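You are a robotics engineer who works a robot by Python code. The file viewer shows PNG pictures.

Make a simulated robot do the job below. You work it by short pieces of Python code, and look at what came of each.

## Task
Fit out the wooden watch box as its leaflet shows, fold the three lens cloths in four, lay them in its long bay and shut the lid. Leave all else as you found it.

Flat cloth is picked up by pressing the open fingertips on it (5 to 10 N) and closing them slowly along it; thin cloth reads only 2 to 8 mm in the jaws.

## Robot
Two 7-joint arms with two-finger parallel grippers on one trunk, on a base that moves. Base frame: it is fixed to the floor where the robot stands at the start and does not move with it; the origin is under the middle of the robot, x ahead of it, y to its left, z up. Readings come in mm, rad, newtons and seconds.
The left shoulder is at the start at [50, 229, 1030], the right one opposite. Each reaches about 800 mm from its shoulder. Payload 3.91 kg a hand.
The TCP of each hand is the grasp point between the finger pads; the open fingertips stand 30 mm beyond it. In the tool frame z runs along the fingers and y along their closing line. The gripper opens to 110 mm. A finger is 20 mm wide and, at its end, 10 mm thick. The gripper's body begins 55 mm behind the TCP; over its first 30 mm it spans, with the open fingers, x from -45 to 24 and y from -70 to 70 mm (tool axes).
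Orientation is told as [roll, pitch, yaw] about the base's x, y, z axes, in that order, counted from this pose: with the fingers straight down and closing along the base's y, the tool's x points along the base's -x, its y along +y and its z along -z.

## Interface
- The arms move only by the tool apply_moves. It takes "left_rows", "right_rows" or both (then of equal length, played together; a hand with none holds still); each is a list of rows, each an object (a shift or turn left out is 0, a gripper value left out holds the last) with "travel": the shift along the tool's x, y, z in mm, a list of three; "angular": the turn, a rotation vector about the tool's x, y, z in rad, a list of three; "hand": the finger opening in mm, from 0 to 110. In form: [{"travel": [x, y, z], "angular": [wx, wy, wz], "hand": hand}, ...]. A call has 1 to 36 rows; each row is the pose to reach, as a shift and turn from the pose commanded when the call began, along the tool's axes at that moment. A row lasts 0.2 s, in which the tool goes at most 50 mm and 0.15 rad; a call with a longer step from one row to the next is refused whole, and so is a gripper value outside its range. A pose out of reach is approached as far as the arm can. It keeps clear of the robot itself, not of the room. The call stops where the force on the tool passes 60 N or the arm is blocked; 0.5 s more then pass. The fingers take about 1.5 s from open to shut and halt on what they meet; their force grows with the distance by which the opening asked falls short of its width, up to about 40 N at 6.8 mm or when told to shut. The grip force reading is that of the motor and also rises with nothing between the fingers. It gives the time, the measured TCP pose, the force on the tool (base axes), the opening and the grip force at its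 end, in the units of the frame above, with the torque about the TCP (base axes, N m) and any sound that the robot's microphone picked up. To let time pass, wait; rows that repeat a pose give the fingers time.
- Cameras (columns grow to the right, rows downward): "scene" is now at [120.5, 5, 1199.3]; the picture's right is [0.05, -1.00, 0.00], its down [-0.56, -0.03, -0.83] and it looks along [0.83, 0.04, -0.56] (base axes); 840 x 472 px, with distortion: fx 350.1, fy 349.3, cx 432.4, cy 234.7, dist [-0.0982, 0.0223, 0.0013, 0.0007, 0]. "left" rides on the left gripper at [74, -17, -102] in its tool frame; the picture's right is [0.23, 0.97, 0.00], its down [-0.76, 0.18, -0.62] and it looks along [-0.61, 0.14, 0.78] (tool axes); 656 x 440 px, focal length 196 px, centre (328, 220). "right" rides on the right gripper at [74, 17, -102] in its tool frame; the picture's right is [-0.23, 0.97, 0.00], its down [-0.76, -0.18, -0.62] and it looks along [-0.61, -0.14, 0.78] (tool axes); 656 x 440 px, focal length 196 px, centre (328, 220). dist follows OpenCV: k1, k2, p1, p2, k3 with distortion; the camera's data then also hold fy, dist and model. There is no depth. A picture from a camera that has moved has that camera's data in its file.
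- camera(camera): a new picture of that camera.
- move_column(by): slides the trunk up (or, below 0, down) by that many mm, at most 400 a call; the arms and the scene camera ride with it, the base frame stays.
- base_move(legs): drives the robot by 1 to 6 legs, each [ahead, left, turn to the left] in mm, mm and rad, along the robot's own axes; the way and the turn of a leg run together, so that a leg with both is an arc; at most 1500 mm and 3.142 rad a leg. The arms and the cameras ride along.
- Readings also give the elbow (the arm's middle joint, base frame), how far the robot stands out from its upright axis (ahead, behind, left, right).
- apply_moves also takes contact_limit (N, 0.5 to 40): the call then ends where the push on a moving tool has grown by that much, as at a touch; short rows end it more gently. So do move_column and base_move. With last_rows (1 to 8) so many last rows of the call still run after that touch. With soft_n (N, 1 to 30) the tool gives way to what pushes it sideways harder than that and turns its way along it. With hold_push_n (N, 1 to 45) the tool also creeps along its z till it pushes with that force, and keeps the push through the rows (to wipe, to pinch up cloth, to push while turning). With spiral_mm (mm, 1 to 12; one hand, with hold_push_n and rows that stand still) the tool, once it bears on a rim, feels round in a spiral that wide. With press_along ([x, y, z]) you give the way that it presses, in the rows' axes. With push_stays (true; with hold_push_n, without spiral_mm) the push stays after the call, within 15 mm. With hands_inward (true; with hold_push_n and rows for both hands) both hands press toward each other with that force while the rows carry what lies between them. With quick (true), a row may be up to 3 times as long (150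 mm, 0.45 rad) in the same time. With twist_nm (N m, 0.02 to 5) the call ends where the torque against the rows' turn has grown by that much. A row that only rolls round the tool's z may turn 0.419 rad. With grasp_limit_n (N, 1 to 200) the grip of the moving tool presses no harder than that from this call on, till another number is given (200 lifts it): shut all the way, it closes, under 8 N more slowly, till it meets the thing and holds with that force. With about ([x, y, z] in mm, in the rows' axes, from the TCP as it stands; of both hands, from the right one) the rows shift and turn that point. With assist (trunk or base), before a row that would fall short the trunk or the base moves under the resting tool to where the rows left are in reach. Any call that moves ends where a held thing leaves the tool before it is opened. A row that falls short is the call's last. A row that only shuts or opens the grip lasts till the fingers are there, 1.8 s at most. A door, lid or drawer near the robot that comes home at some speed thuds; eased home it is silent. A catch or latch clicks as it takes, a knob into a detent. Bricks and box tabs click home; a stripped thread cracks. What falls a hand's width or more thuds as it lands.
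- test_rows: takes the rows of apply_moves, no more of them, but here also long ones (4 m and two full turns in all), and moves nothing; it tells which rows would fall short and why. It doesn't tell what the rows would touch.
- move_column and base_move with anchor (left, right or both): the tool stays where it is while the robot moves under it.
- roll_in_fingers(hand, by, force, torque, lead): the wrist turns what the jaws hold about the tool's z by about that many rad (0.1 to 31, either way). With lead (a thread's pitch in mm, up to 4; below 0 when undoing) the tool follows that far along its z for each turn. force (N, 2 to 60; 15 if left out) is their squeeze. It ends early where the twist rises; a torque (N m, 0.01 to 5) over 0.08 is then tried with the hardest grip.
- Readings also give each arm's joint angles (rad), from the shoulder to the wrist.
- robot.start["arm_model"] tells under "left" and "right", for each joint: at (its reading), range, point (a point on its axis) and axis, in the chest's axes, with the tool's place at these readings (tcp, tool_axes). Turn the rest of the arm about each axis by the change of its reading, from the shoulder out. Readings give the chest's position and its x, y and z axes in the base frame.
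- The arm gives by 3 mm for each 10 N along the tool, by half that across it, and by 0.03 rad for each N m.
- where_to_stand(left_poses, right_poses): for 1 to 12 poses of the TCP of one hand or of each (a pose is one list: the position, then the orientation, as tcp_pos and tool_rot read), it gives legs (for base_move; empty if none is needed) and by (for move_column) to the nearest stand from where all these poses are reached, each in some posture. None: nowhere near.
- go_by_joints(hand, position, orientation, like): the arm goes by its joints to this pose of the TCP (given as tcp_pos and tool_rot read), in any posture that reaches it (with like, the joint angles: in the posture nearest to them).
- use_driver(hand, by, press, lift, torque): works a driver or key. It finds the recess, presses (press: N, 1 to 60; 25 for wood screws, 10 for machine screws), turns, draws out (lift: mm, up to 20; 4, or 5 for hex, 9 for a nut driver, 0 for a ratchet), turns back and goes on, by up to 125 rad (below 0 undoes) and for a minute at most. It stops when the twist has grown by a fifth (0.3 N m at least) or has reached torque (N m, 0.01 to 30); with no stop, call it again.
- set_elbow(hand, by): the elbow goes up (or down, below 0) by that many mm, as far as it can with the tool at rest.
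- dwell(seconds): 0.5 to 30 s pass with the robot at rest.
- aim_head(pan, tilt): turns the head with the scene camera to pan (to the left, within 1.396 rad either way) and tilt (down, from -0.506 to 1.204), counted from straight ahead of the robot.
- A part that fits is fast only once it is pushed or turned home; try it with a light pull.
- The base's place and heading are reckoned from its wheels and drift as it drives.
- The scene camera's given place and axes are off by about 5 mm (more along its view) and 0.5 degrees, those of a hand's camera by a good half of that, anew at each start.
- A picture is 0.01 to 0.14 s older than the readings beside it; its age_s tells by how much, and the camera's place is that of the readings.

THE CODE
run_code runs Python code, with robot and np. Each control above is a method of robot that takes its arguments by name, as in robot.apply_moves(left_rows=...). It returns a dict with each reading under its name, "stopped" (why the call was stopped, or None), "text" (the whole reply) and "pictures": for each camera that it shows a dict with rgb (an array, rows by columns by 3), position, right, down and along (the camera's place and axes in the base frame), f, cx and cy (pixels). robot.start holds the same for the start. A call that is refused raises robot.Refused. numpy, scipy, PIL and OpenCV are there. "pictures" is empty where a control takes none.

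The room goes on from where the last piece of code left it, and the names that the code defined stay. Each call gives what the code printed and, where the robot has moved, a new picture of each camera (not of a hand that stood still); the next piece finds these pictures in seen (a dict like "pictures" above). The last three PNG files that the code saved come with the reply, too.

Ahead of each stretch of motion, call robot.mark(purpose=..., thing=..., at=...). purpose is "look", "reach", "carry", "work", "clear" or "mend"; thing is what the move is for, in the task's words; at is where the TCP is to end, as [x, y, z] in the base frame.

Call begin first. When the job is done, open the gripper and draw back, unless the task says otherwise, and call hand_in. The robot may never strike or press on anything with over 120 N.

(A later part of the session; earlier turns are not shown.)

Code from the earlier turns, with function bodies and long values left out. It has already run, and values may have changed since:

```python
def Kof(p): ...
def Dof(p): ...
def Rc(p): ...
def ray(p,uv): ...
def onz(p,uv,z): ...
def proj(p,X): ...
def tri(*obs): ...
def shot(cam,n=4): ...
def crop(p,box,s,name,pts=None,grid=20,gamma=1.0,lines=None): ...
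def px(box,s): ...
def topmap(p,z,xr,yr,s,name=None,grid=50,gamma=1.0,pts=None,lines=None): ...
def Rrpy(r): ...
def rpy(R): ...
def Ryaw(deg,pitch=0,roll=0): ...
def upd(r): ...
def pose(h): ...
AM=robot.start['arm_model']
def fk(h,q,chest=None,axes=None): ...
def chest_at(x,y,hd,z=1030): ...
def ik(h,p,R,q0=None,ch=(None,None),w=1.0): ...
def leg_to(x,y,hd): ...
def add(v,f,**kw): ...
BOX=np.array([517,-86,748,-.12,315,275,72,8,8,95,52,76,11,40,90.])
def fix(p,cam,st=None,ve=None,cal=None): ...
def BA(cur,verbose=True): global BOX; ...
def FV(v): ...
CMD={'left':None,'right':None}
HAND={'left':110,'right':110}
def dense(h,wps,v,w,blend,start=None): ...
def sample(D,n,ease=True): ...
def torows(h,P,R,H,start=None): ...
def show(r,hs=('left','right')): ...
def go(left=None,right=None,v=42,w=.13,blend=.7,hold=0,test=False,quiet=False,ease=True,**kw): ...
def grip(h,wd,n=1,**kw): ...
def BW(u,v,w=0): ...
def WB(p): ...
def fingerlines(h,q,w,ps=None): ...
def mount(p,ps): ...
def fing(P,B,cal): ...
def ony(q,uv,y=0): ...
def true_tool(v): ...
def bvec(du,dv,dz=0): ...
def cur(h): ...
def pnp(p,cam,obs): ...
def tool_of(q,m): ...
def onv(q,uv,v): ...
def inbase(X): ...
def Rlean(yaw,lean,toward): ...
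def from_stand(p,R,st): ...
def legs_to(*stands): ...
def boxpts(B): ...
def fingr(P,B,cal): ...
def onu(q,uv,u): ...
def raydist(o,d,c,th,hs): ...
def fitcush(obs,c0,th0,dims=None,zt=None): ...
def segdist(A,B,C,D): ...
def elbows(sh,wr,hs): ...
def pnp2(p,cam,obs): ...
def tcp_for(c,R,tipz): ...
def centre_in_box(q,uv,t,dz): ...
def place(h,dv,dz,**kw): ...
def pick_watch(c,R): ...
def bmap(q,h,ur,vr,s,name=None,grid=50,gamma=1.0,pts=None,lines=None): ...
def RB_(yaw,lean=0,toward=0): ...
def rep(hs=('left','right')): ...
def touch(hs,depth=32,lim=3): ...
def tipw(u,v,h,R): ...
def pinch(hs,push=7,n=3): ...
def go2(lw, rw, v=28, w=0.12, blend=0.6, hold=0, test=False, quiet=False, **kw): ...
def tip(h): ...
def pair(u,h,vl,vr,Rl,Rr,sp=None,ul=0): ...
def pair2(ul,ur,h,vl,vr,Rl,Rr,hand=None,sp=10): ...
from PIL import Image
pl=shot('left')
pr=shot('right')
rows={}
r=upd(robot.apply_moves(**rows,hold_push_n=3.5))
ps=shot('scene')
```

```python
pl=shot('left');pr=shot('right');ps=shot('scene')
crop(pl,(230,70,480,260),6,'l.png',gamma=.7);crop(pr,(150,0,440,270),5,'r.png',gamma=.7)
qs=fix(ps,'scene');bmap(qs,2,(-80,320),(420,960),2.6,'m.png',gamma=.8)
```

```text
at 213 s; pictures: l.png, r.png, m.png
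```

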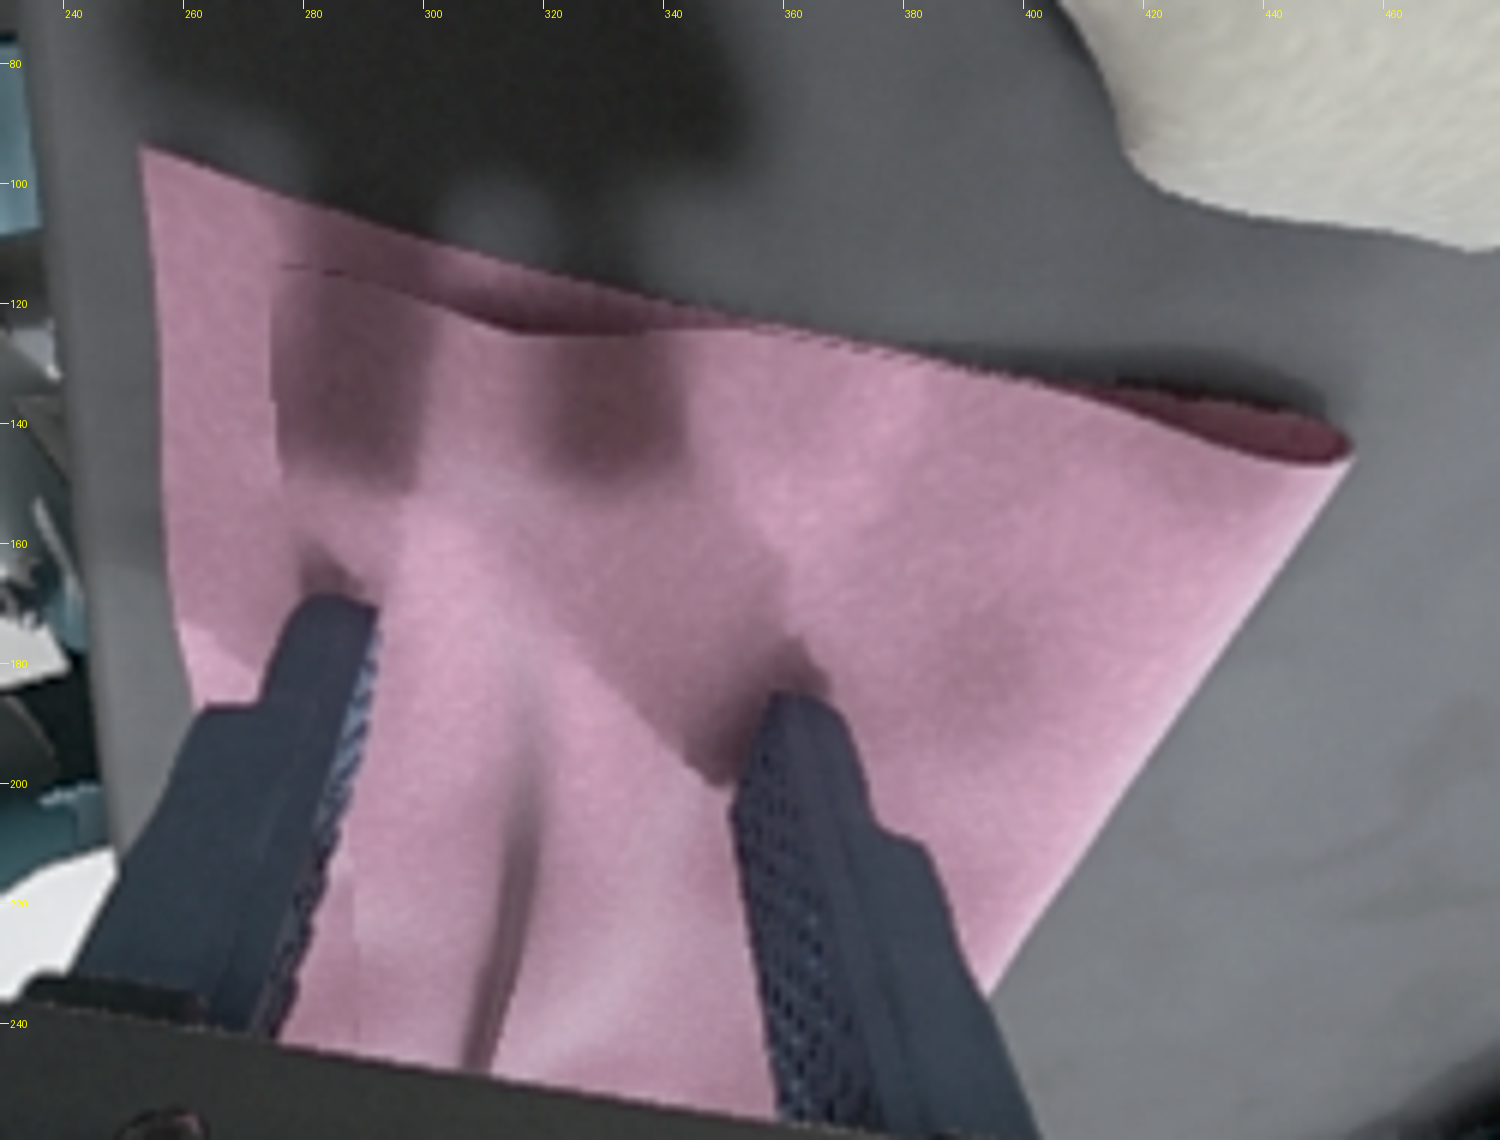

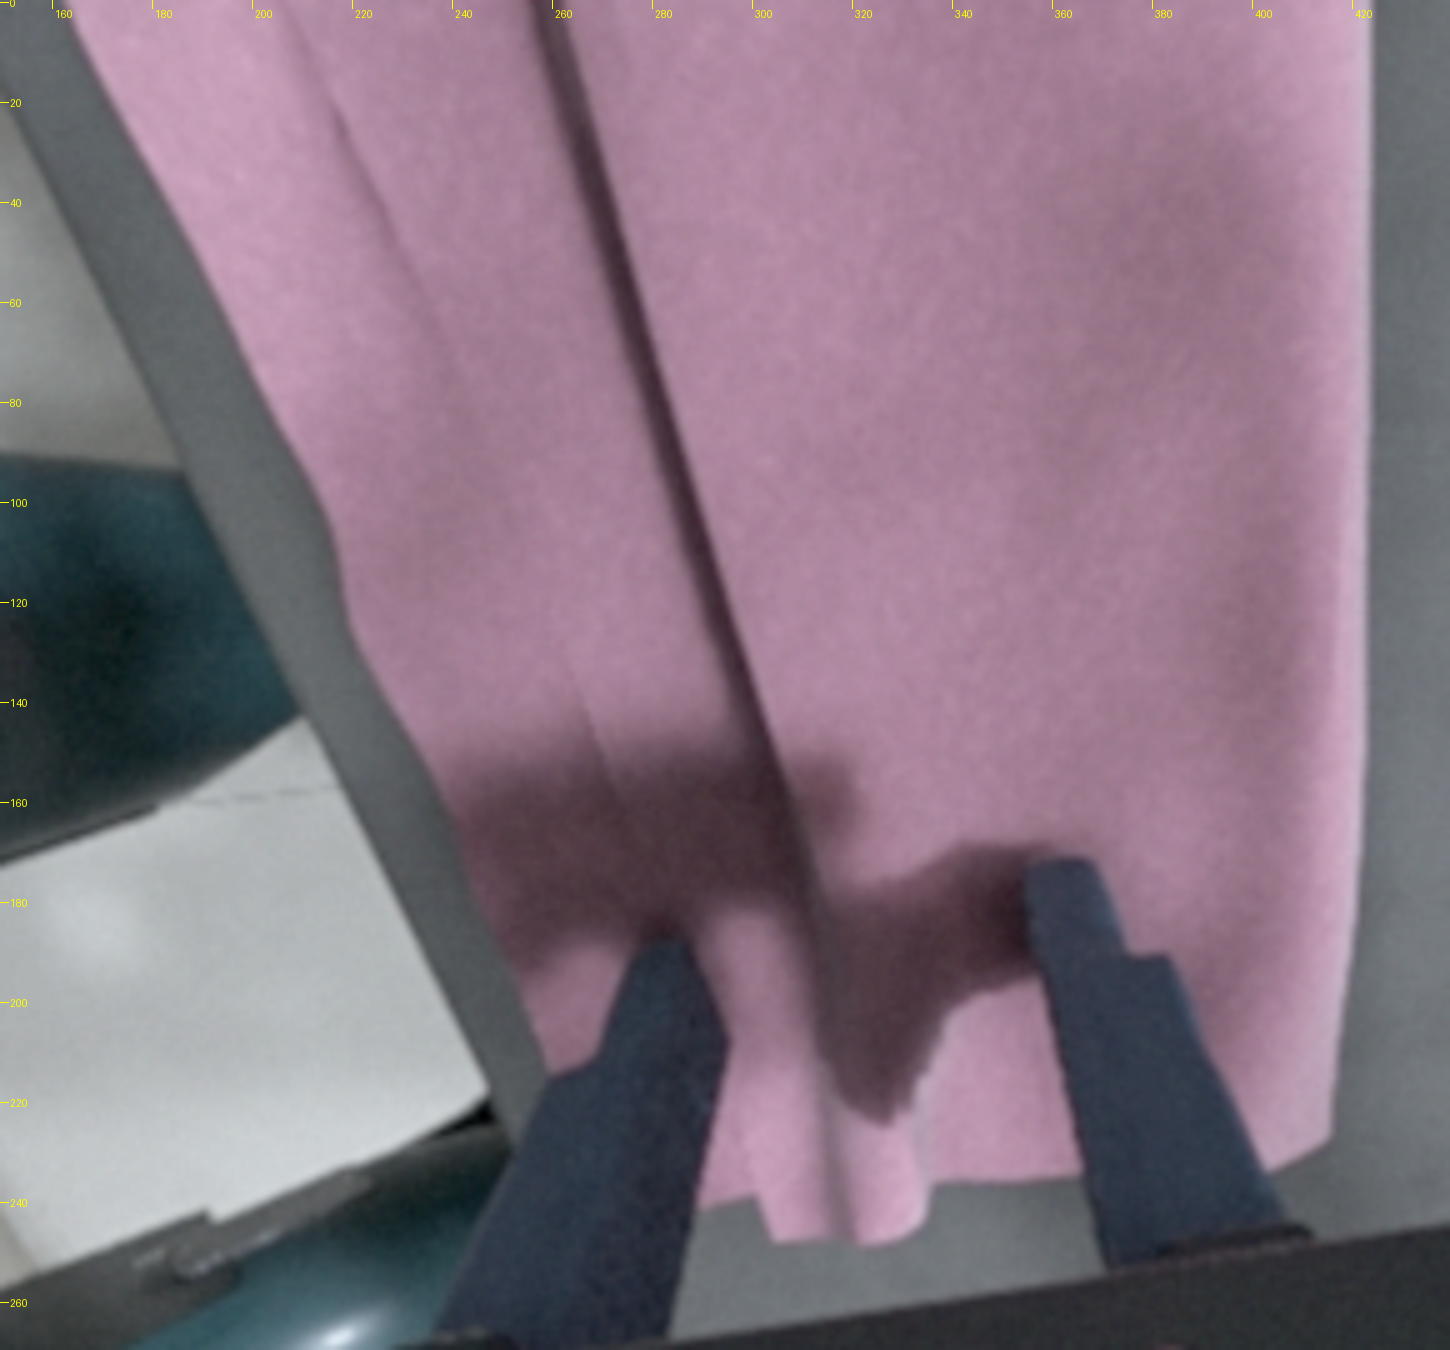

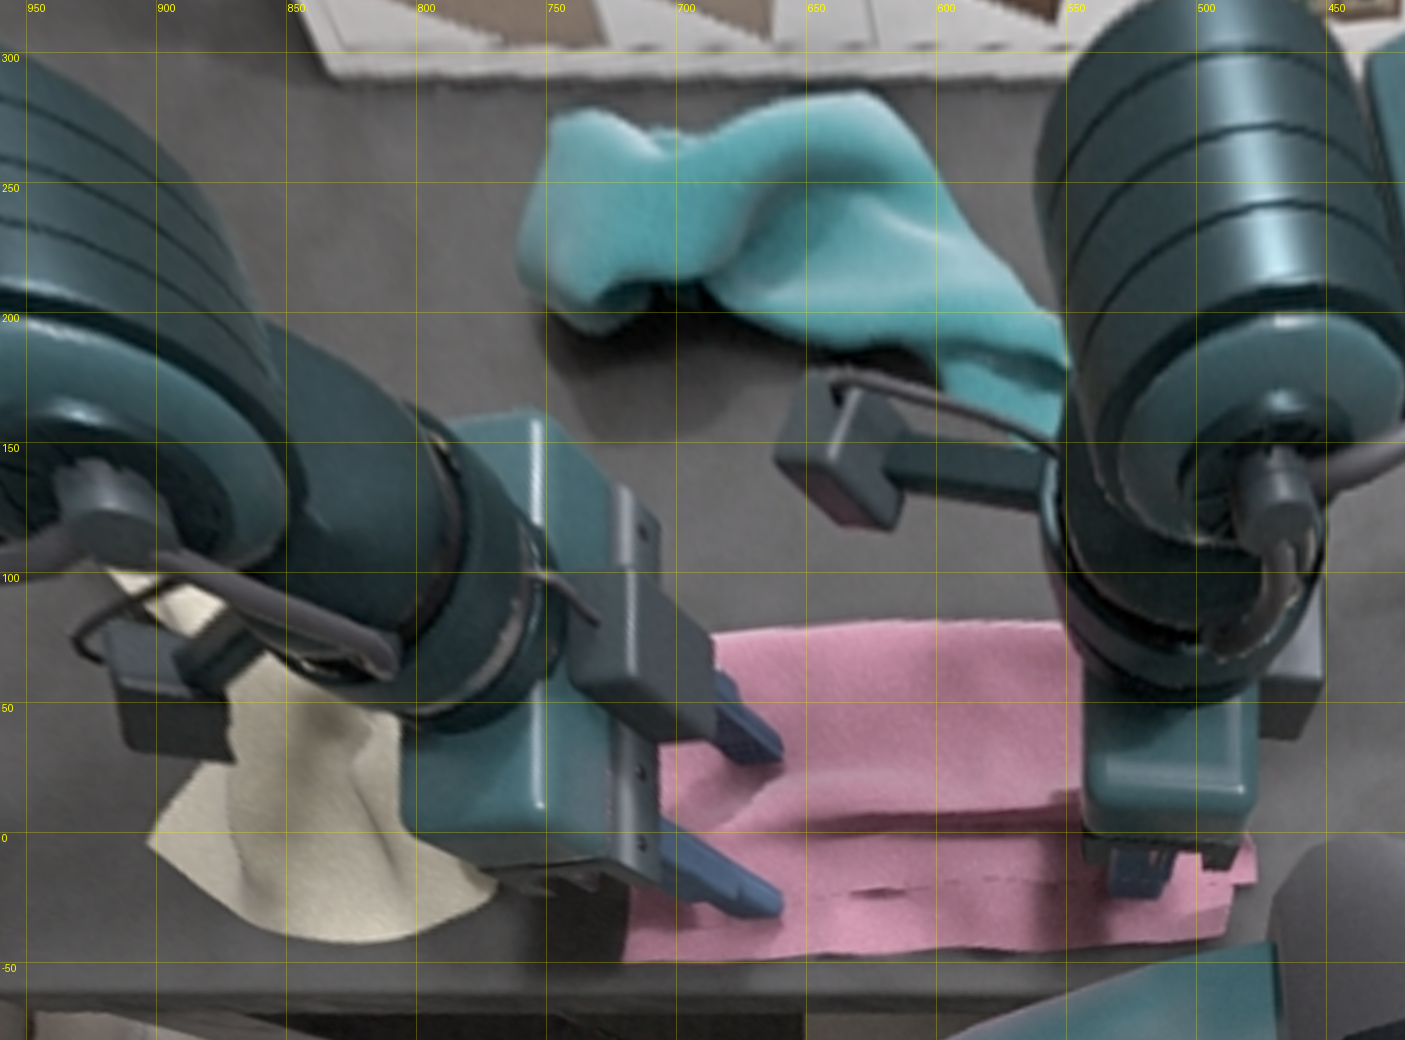

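```python
ql=fix(pl,'left');qr=fix(pr,'right');Z0=BOX[2]
for n,uv,h in[('L bottom corner',(253,94),1),('L top corner',(274.5,114),3),('L edge mid',(380,129),2),('L fold',(455,144),5)]:
    print(n,WB(onz(ql,uv,Z0+h)).round(1))
for n,uv,h in[('R fold',(415.5,227),4),('R edge',(350,235.5),2),('R bottom edge',(293,240.5),1),('R top corner',(304,248),4),('bottom long edge',(215,110),1),('top long edge',(240,70),3),('fold long',(423,60),4)]:
    print(n,WB(onz(qr,uv,Z0+h)).round(1))
for n,uv in [('s R bottom corner',(442.5,382)),('s R top corner',(453.8,367)),('s L bottom corner',(257.5,369.5))]:
    print(n,WB(onz(qs,uv,Z0+2)).round(1))
print(AM['right']['range'],AM['left']['range'])
```

```text
L bottom corner [-48.8 719.1   1. ]
L top corner [-36.6 712.3   3. ]
L edge mid [ 25.4 718.4   2. ]
L fold [ 72.1 722.    5. ]
R fold [ 73.3 475.    4. ]
R edge [ 20.6 476.2   2. ]
R bottom edge [-29.1 480.5   1. ]
R top corner [-20.8 472.8   4. ]
bottom long edge [-46.6 586.9   1. ]
top long edge [-21.2 601.5   3. ]
fold long [ 79.1 582.    4. ]
s R bottom corner [-38.1 489.5   2. ]
s R top corner [-18.2 477.2   2. ]
s L bottom corner [-49.6 721.    2. ]
[[-1.15192, 2.96706], [-0.40143, 2.56563], [-2.56563, 2.56563], [0.03491, 2.51327], [-2.86234, 2.86234], [-2.00713, 2.00713], [-3.00197, 3.00197]] [[-1.15192, 2.96706], [-0.40143, 2.56563], [-2.56563, 2.56563], [0.03491, 2.51327], [-2.86234, 2.86234], [-2.00713, 2.00713], [-3.00197, 3.00197]]
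at 213 s; pictures: none, as the robot has not moved
```

```python
R0=RB_(0)
Rlv=RB_(262,8,90)
L=[(cur('left')[0]+bvec(3,10,30),cur('left')[1],48),(BW(45,770,120),RB_(266,10,90),44),(BW(95,815,170),Rlv,44)]
Rw=[(cur('right')[0]+bvec(3,0,25),RB_(275,9,-90),48,16),(BW(40,555,72),RB_(325,4,-90),50),(BW(52,596,52),R0,50)]
S=go(left=L,right=Rw,test=True)
```

```text
15 rows; every row is in reach
at 213 s; pictures: scene
```

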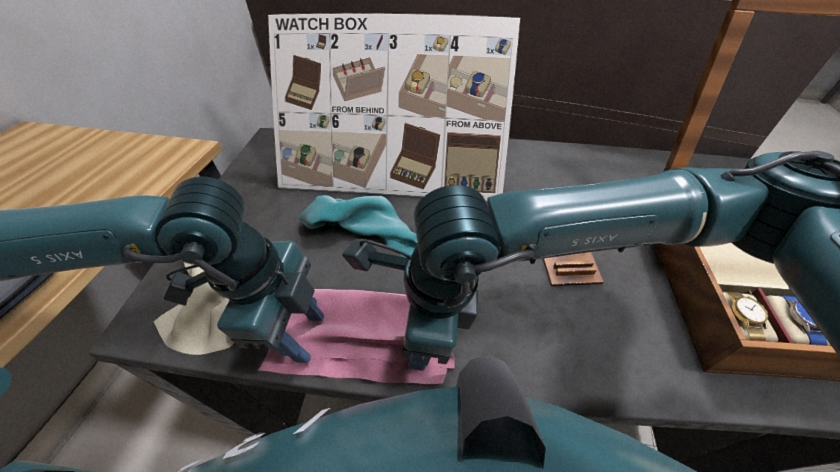

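```python
robot.mark(purpose='reach',thing='pink lens cloth',at=[float(x) for x in BW(14,596,33)])
r=go(left=L,right=Rw);rep()
pl=shot('left');pr=shot('right');ps=shot('scene');ql=fix(pl,'left');qr=fix(pr,'right');qs=fix(ps,'scene')
bmap(qr,3,(-70,120),(440,760),4.5,'m.png',gamma=.8,grid=20)
Image.fromarray(pl['rgb'].astype(np.uint8)).resize((1640,1100),Image.LANCZOS).save('l.png')
```

```text
t 216.9 stopped: None
  left [725.1, 712.5, 918.1] [   0.7   -8.  -105.9] F [0.0, -0.4, -0.4] T [0.05, 0.0, 0.0] w 44.2 g 0.0 q [ 1.54  1.33 -1.28  1.96 -1.36  1.74  2.1 ] el [509.0, 928.1, 1032.0]
  right [651.4, 501.8, 799.4] [ 0.1  0.2 -7.8] F [-0.6, 0.1, -0.7] T [0.04, -0.1, -0.02] w 48.6 g 0.0 q [ 1.53 -0.11 -1.66  1.57 -1.61  1.49 -1.47] el [620.9, 202.9, 1014.0]
   ["left joints allow a turn about the tool's z of: [5.061, -0.873]", "right joints allow a turn about the tool's z of: [4.538, -1.396]", 'stops so far: 1']
left box [ 95.5 815.3 169.2] yaw 262.2 w 44.2 F [0.0, -0.4, -0.4] el [-149.  999.  283.]
right box [ 52.1 596.4  50.5] yaw 0.3 w 48.6 F [-0.6, 0.1, -0.7] el [ 64. 296. 265.]
at 217 s; pictures: scene, right, left, m.png, l.png
```

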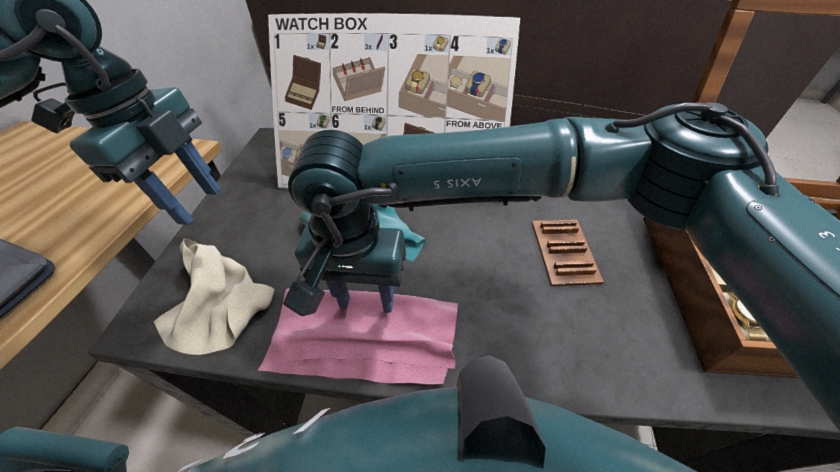

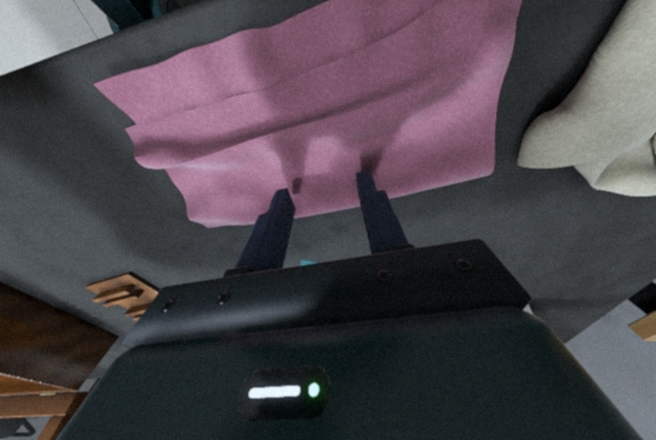

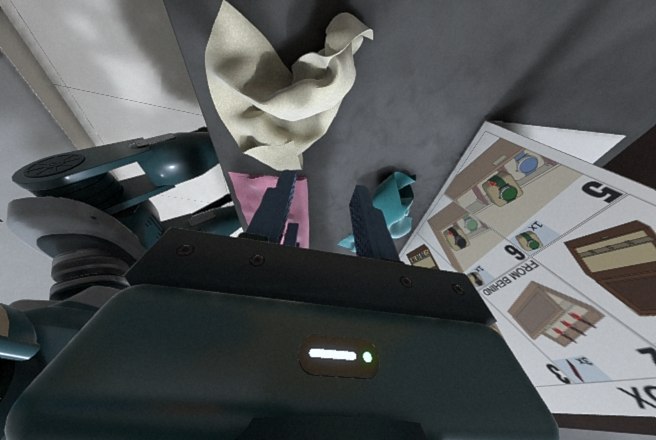

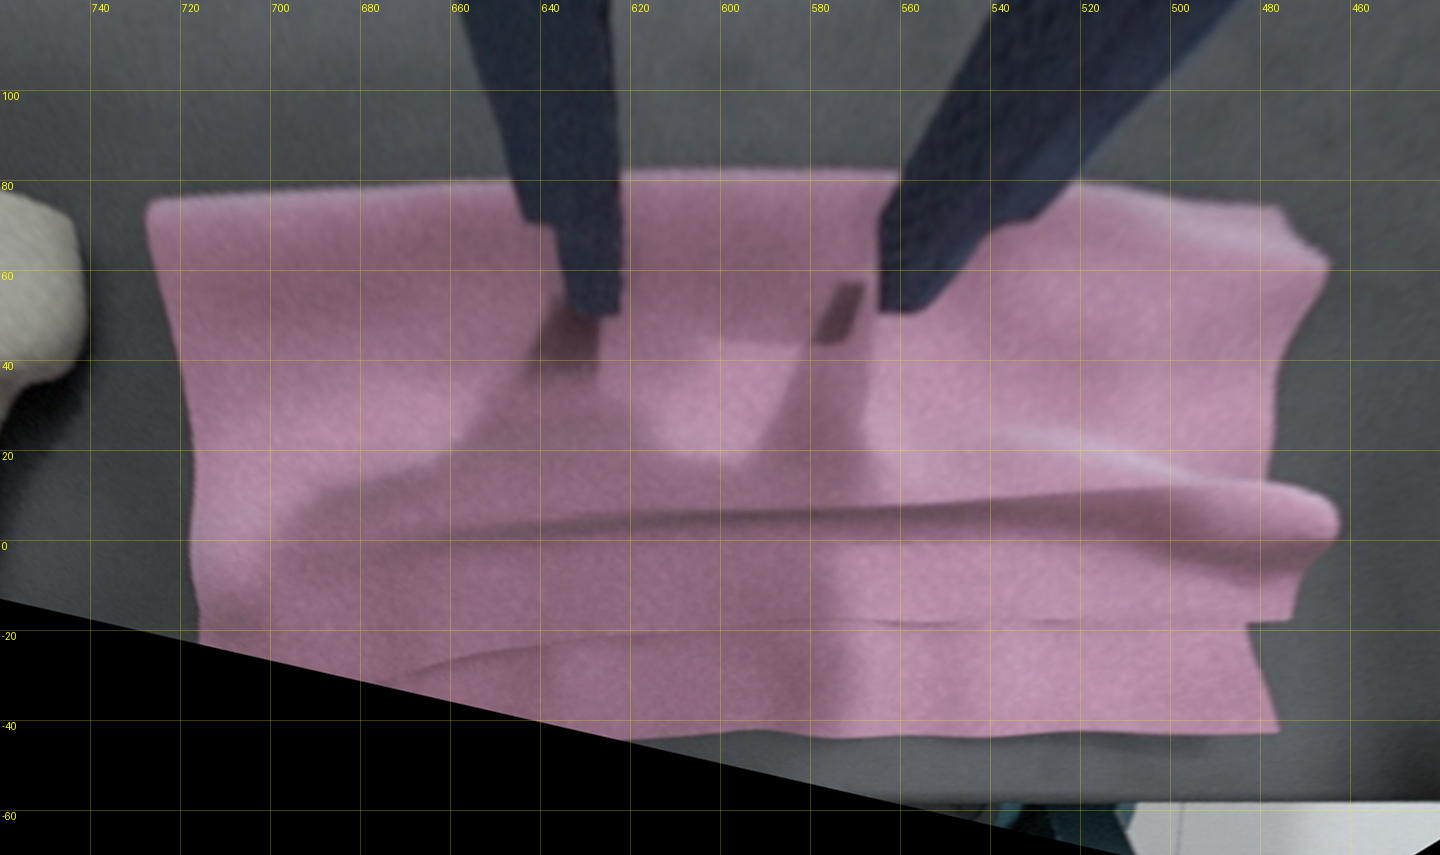

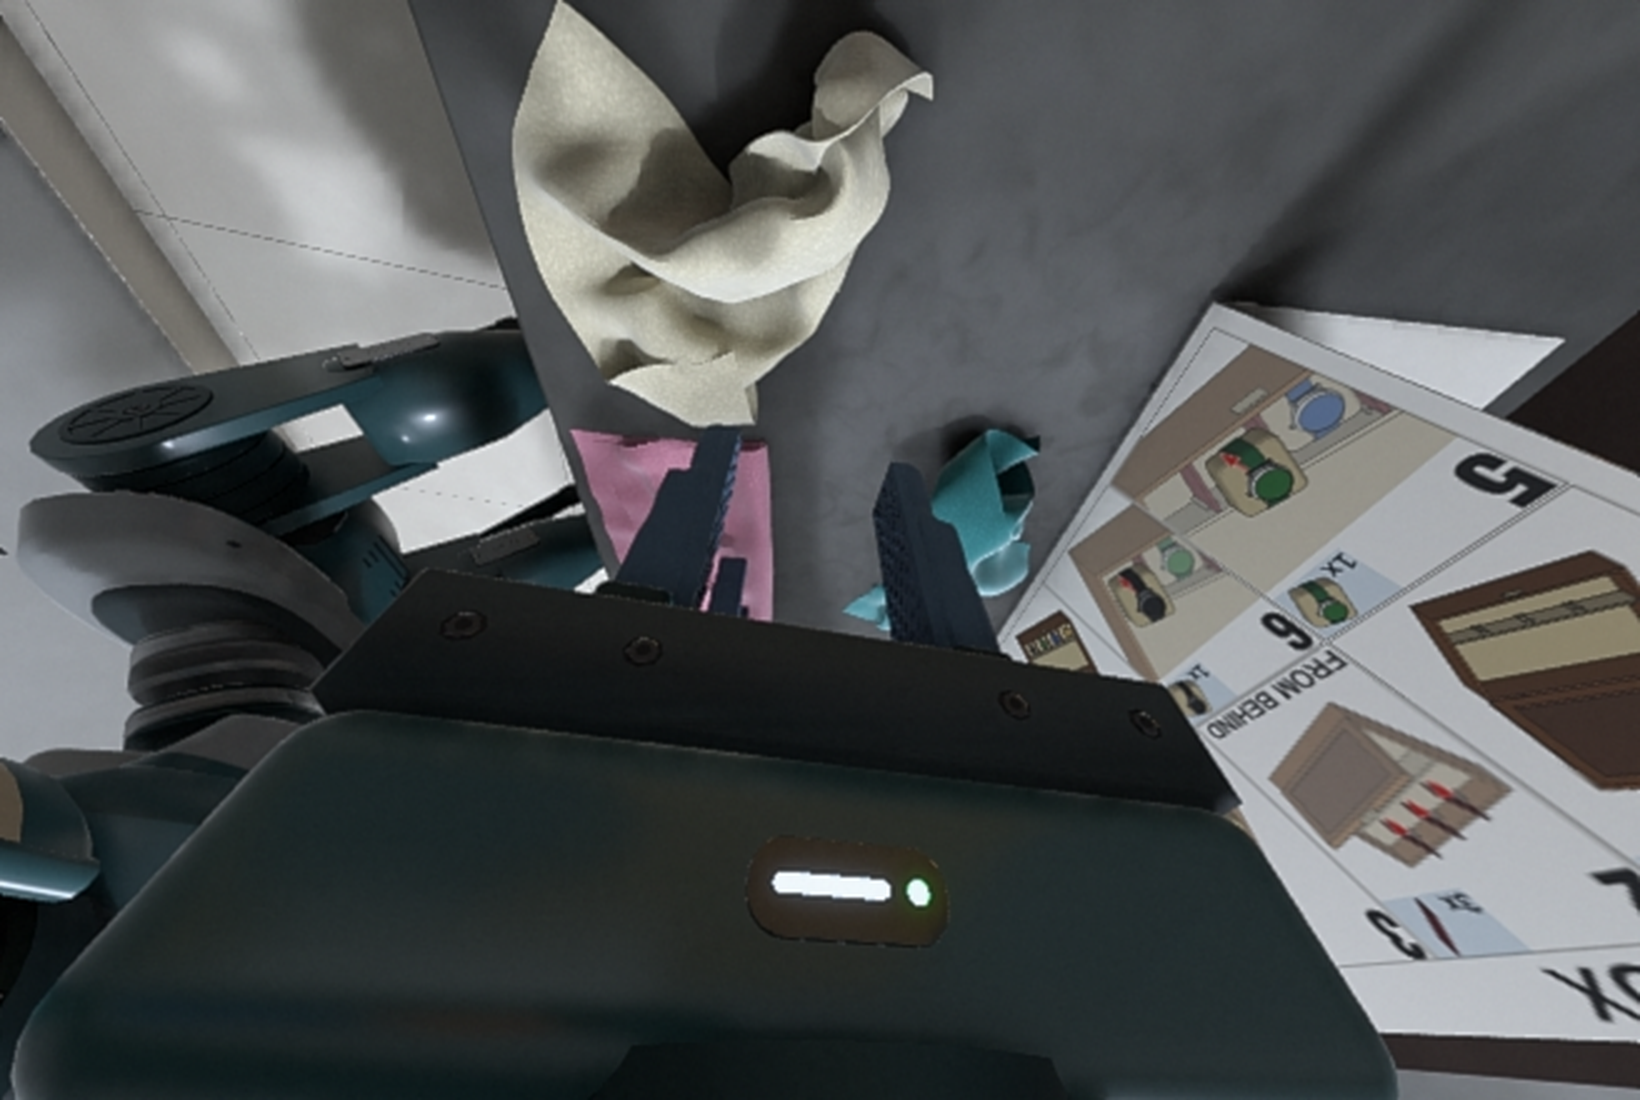

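```python
VL1,VR1,VS1=ql,qr,qs
r=go(right=[(BW(42,597,37.5),R0,50,9),(BW(13,597.5,36.5),R0,50,8)],blend=.5);rep(['right'])
pr=shot('right');ps=shot('scene');qr=fix(pr,'right');qs=fix(ps,'scene')
bmap(qs,3,(-70,120),(440,760),4.5,'m.png',gamma=.8,grid=20)
```

```text
t 218.7 stopped: None
  right [612.6, 508.5, 784.4] [ 0.1  0.1 -7.9] F [-0.5, 0.2, -0.5] T [0.02, -0.08, -0.02] w 48.6 g 0.0 q [ 1.5  -0.13 -1.69  1.67 -1.65  1.47 -1.34] el [620.0, 208.8, 1005.8]
   ["right joints allow a turn about the tool's z of: [4.538, -1.571]", 'stops so far: 1']
right box [ 12.7 597.6  35.5] yaw 0.1 w 48.6 F [-0.5, 0.2, -0.5] el [ 62. 302. 257.]
at 219 s; pictures: scene, right, m.png
```

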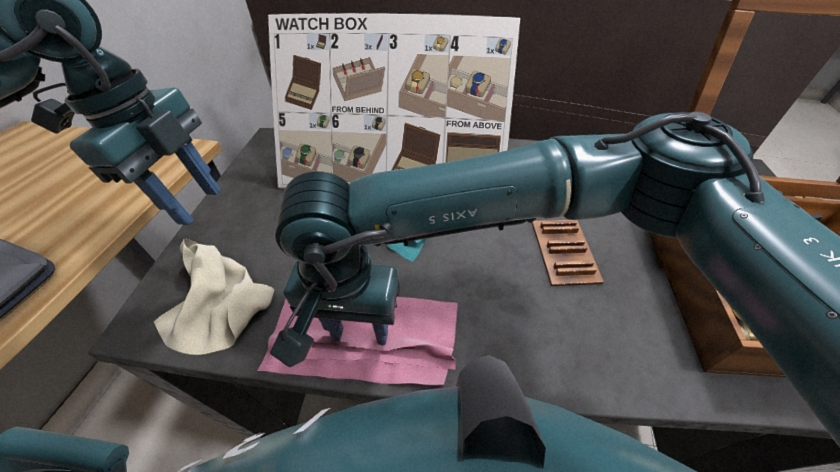

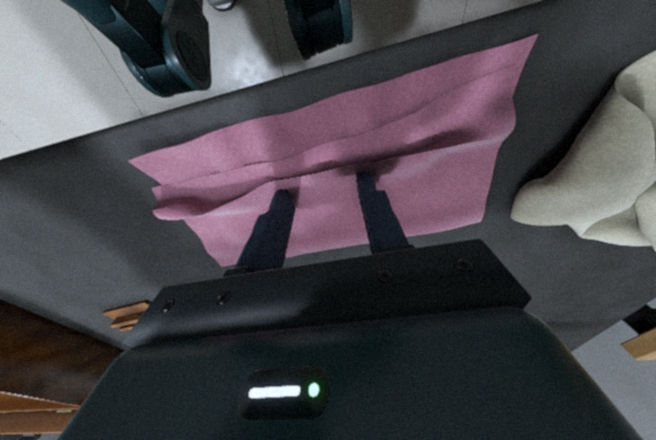

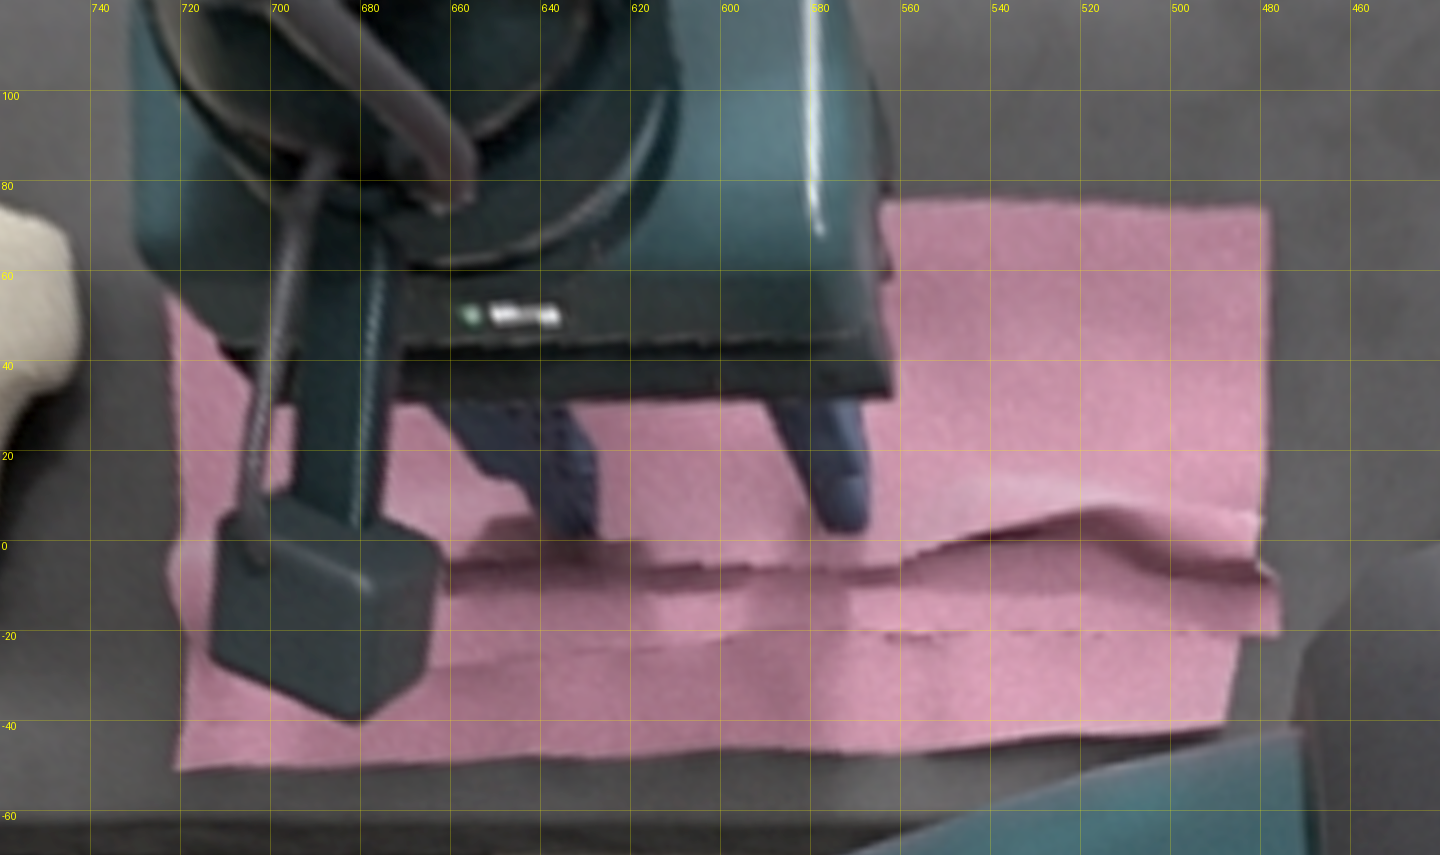

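```python
crop(pr,(120,20,560,270),3.8,'r.png',gamma=.65)
pl=shot('left');crop(pl,(215,160,335,260),12,'l.png',gamma=.7)
crop(ps,(250,290,470,395),7.5,'s.png',gamma=.9)
```

```text
at 219 s; pictures: r.png, l.png, s.png
```

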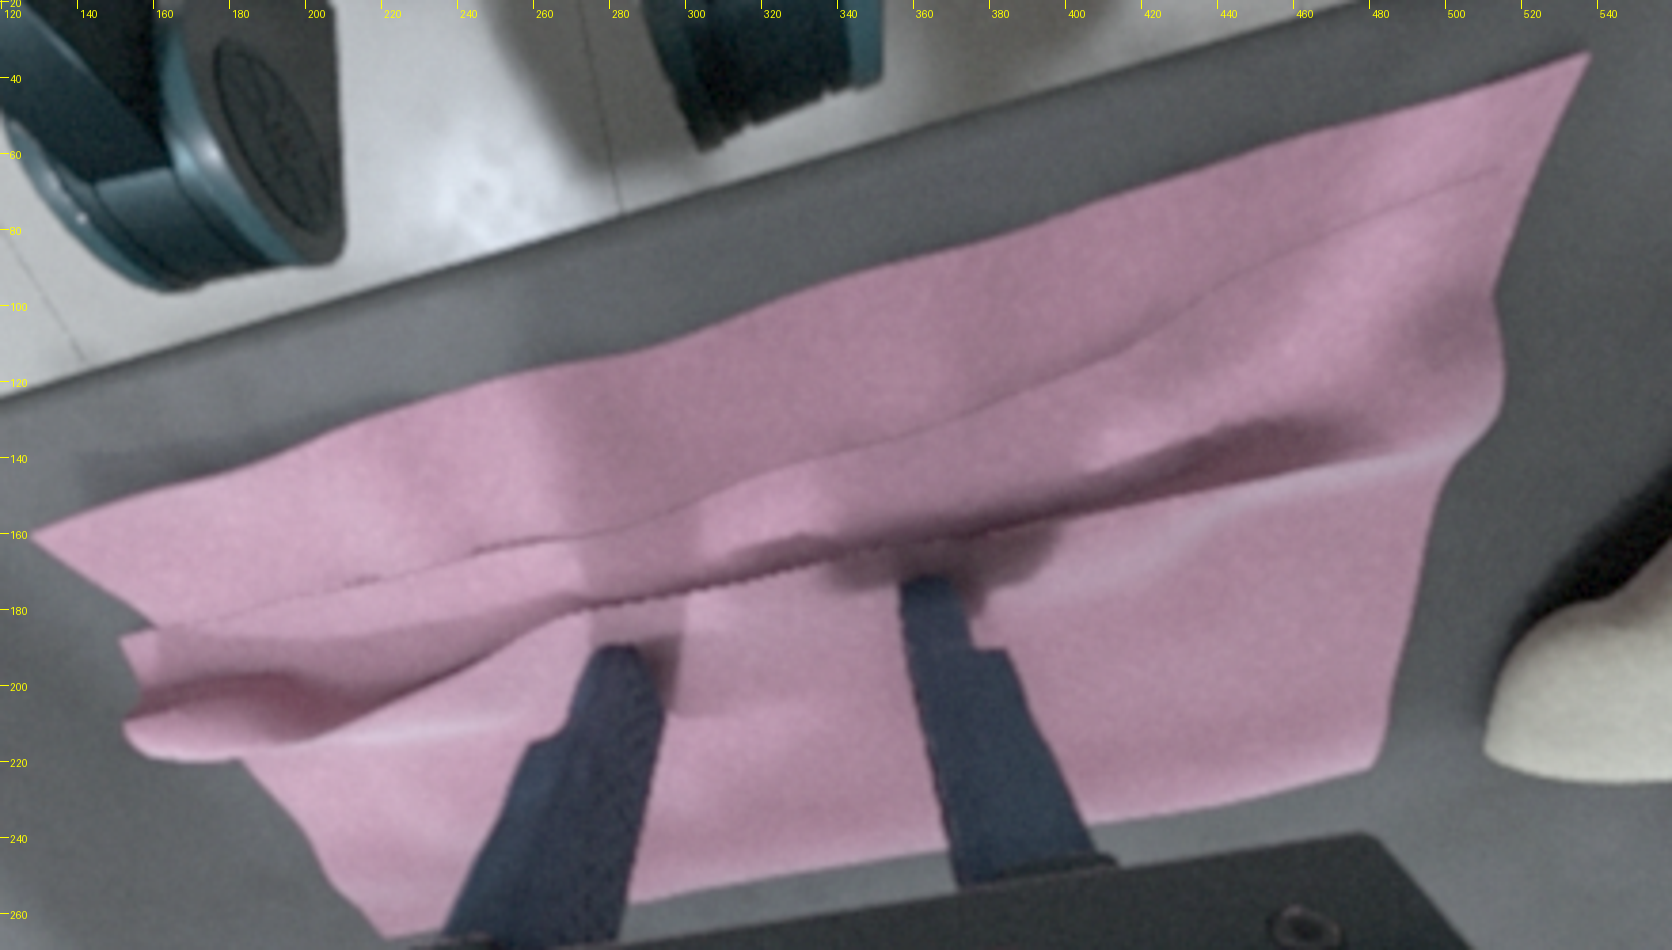

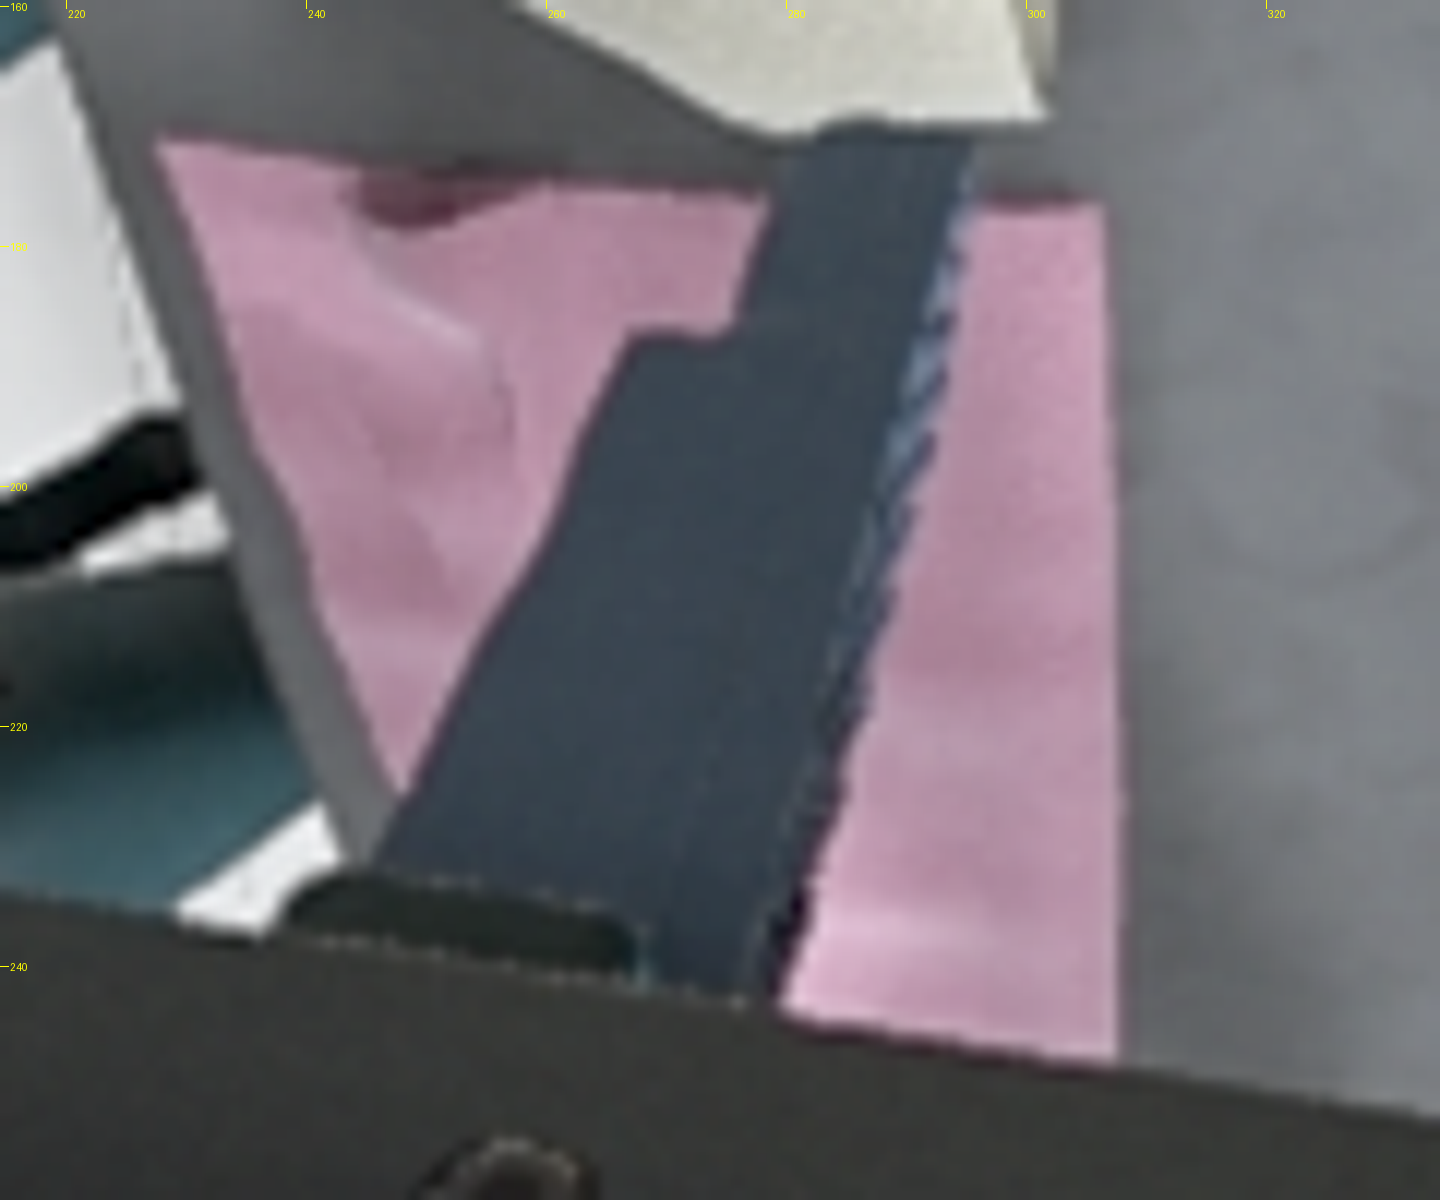

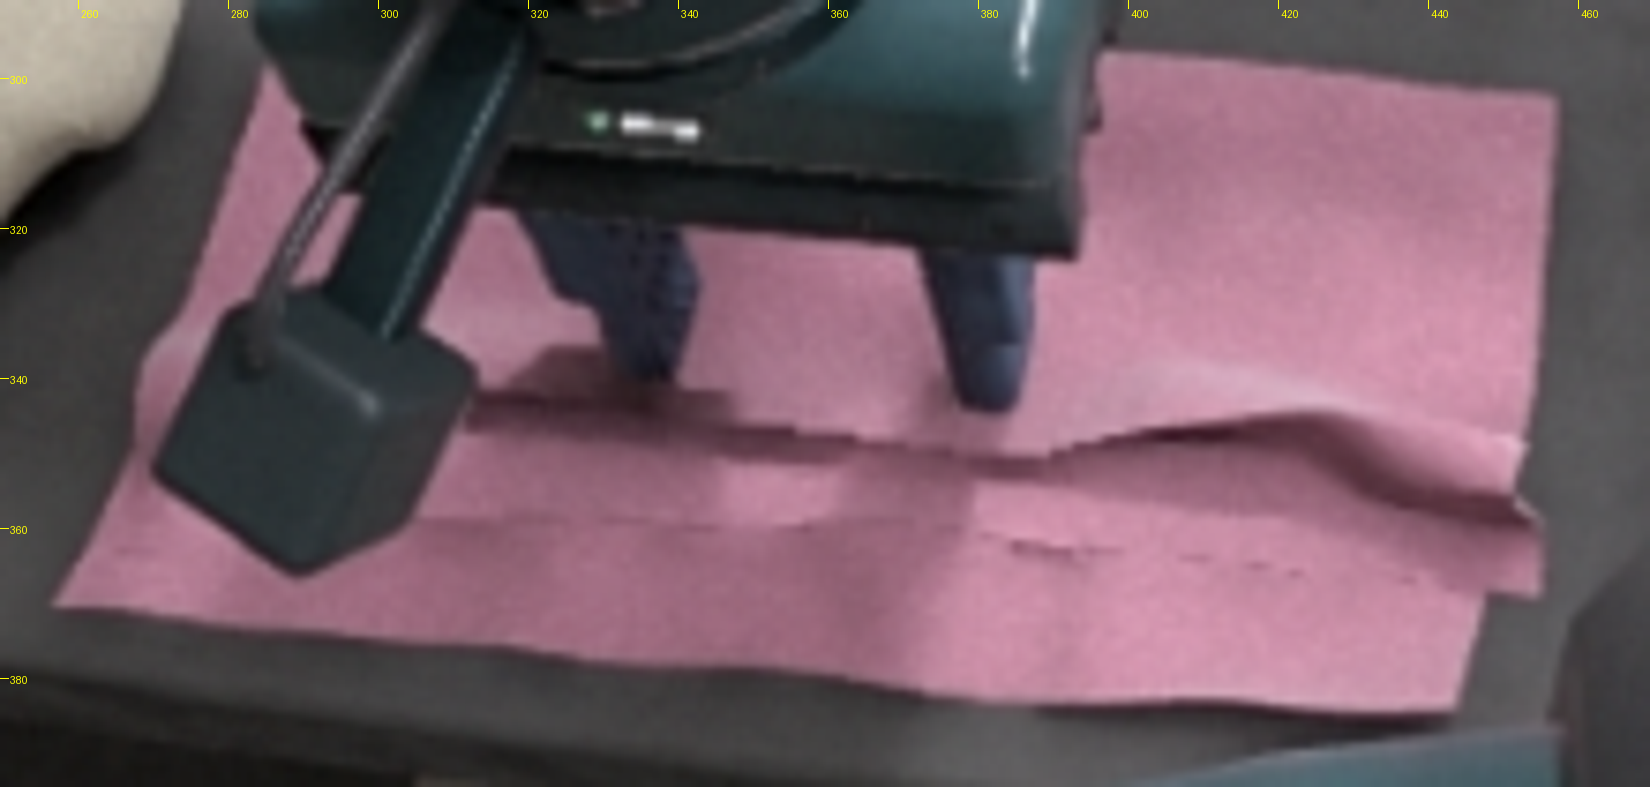

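```python
r=touch(['right'],depth=9,lim=3)
r=pinch(['right'],push=8,n=4)
pr=shot('right');ps=shot('scene')
crop(pr,(120,20,560,270),3.8,'r.png',gamma=.65);crop(ps,(250,270,470,395),7.5,'s.png',gamma=.9)
```

```text
touch: stopped in row 2 (right hand): the force on the tool changed by as much as was asked; the commanded pose now lies on the row's line, as far along as the tool got
right box [ 12.5 597.6  33.3] yaw 0.1 w 48.6 F [0.3, 0.0, 1.0] el [ 62. 303. 256.]
t 222.0 stopped: None
  right [612.8, 508.3, 781.8] [-0.1  0.3 -7.8] F [0.6, -1.3, 7.7] T [-0.04, 0.12, 0.0] w 8.8 g 27.3 q [ 1.5  -0.13 -1.69  1.66 -1.65  1.46 -1.35] el [620.1, 209.9, 1005.1]
   ["right joints allow a turn about the tool's z of: [4.538, -1.571]", 'stops so far: 1']
right box [ 12.9 597.4  32.9] yaw 0.3 w 8.8 F [0.6, -1.3, 7.7] el [ 62. 303. 256.]
at 222 s; pictures: scene, right, r.png, s.png
```

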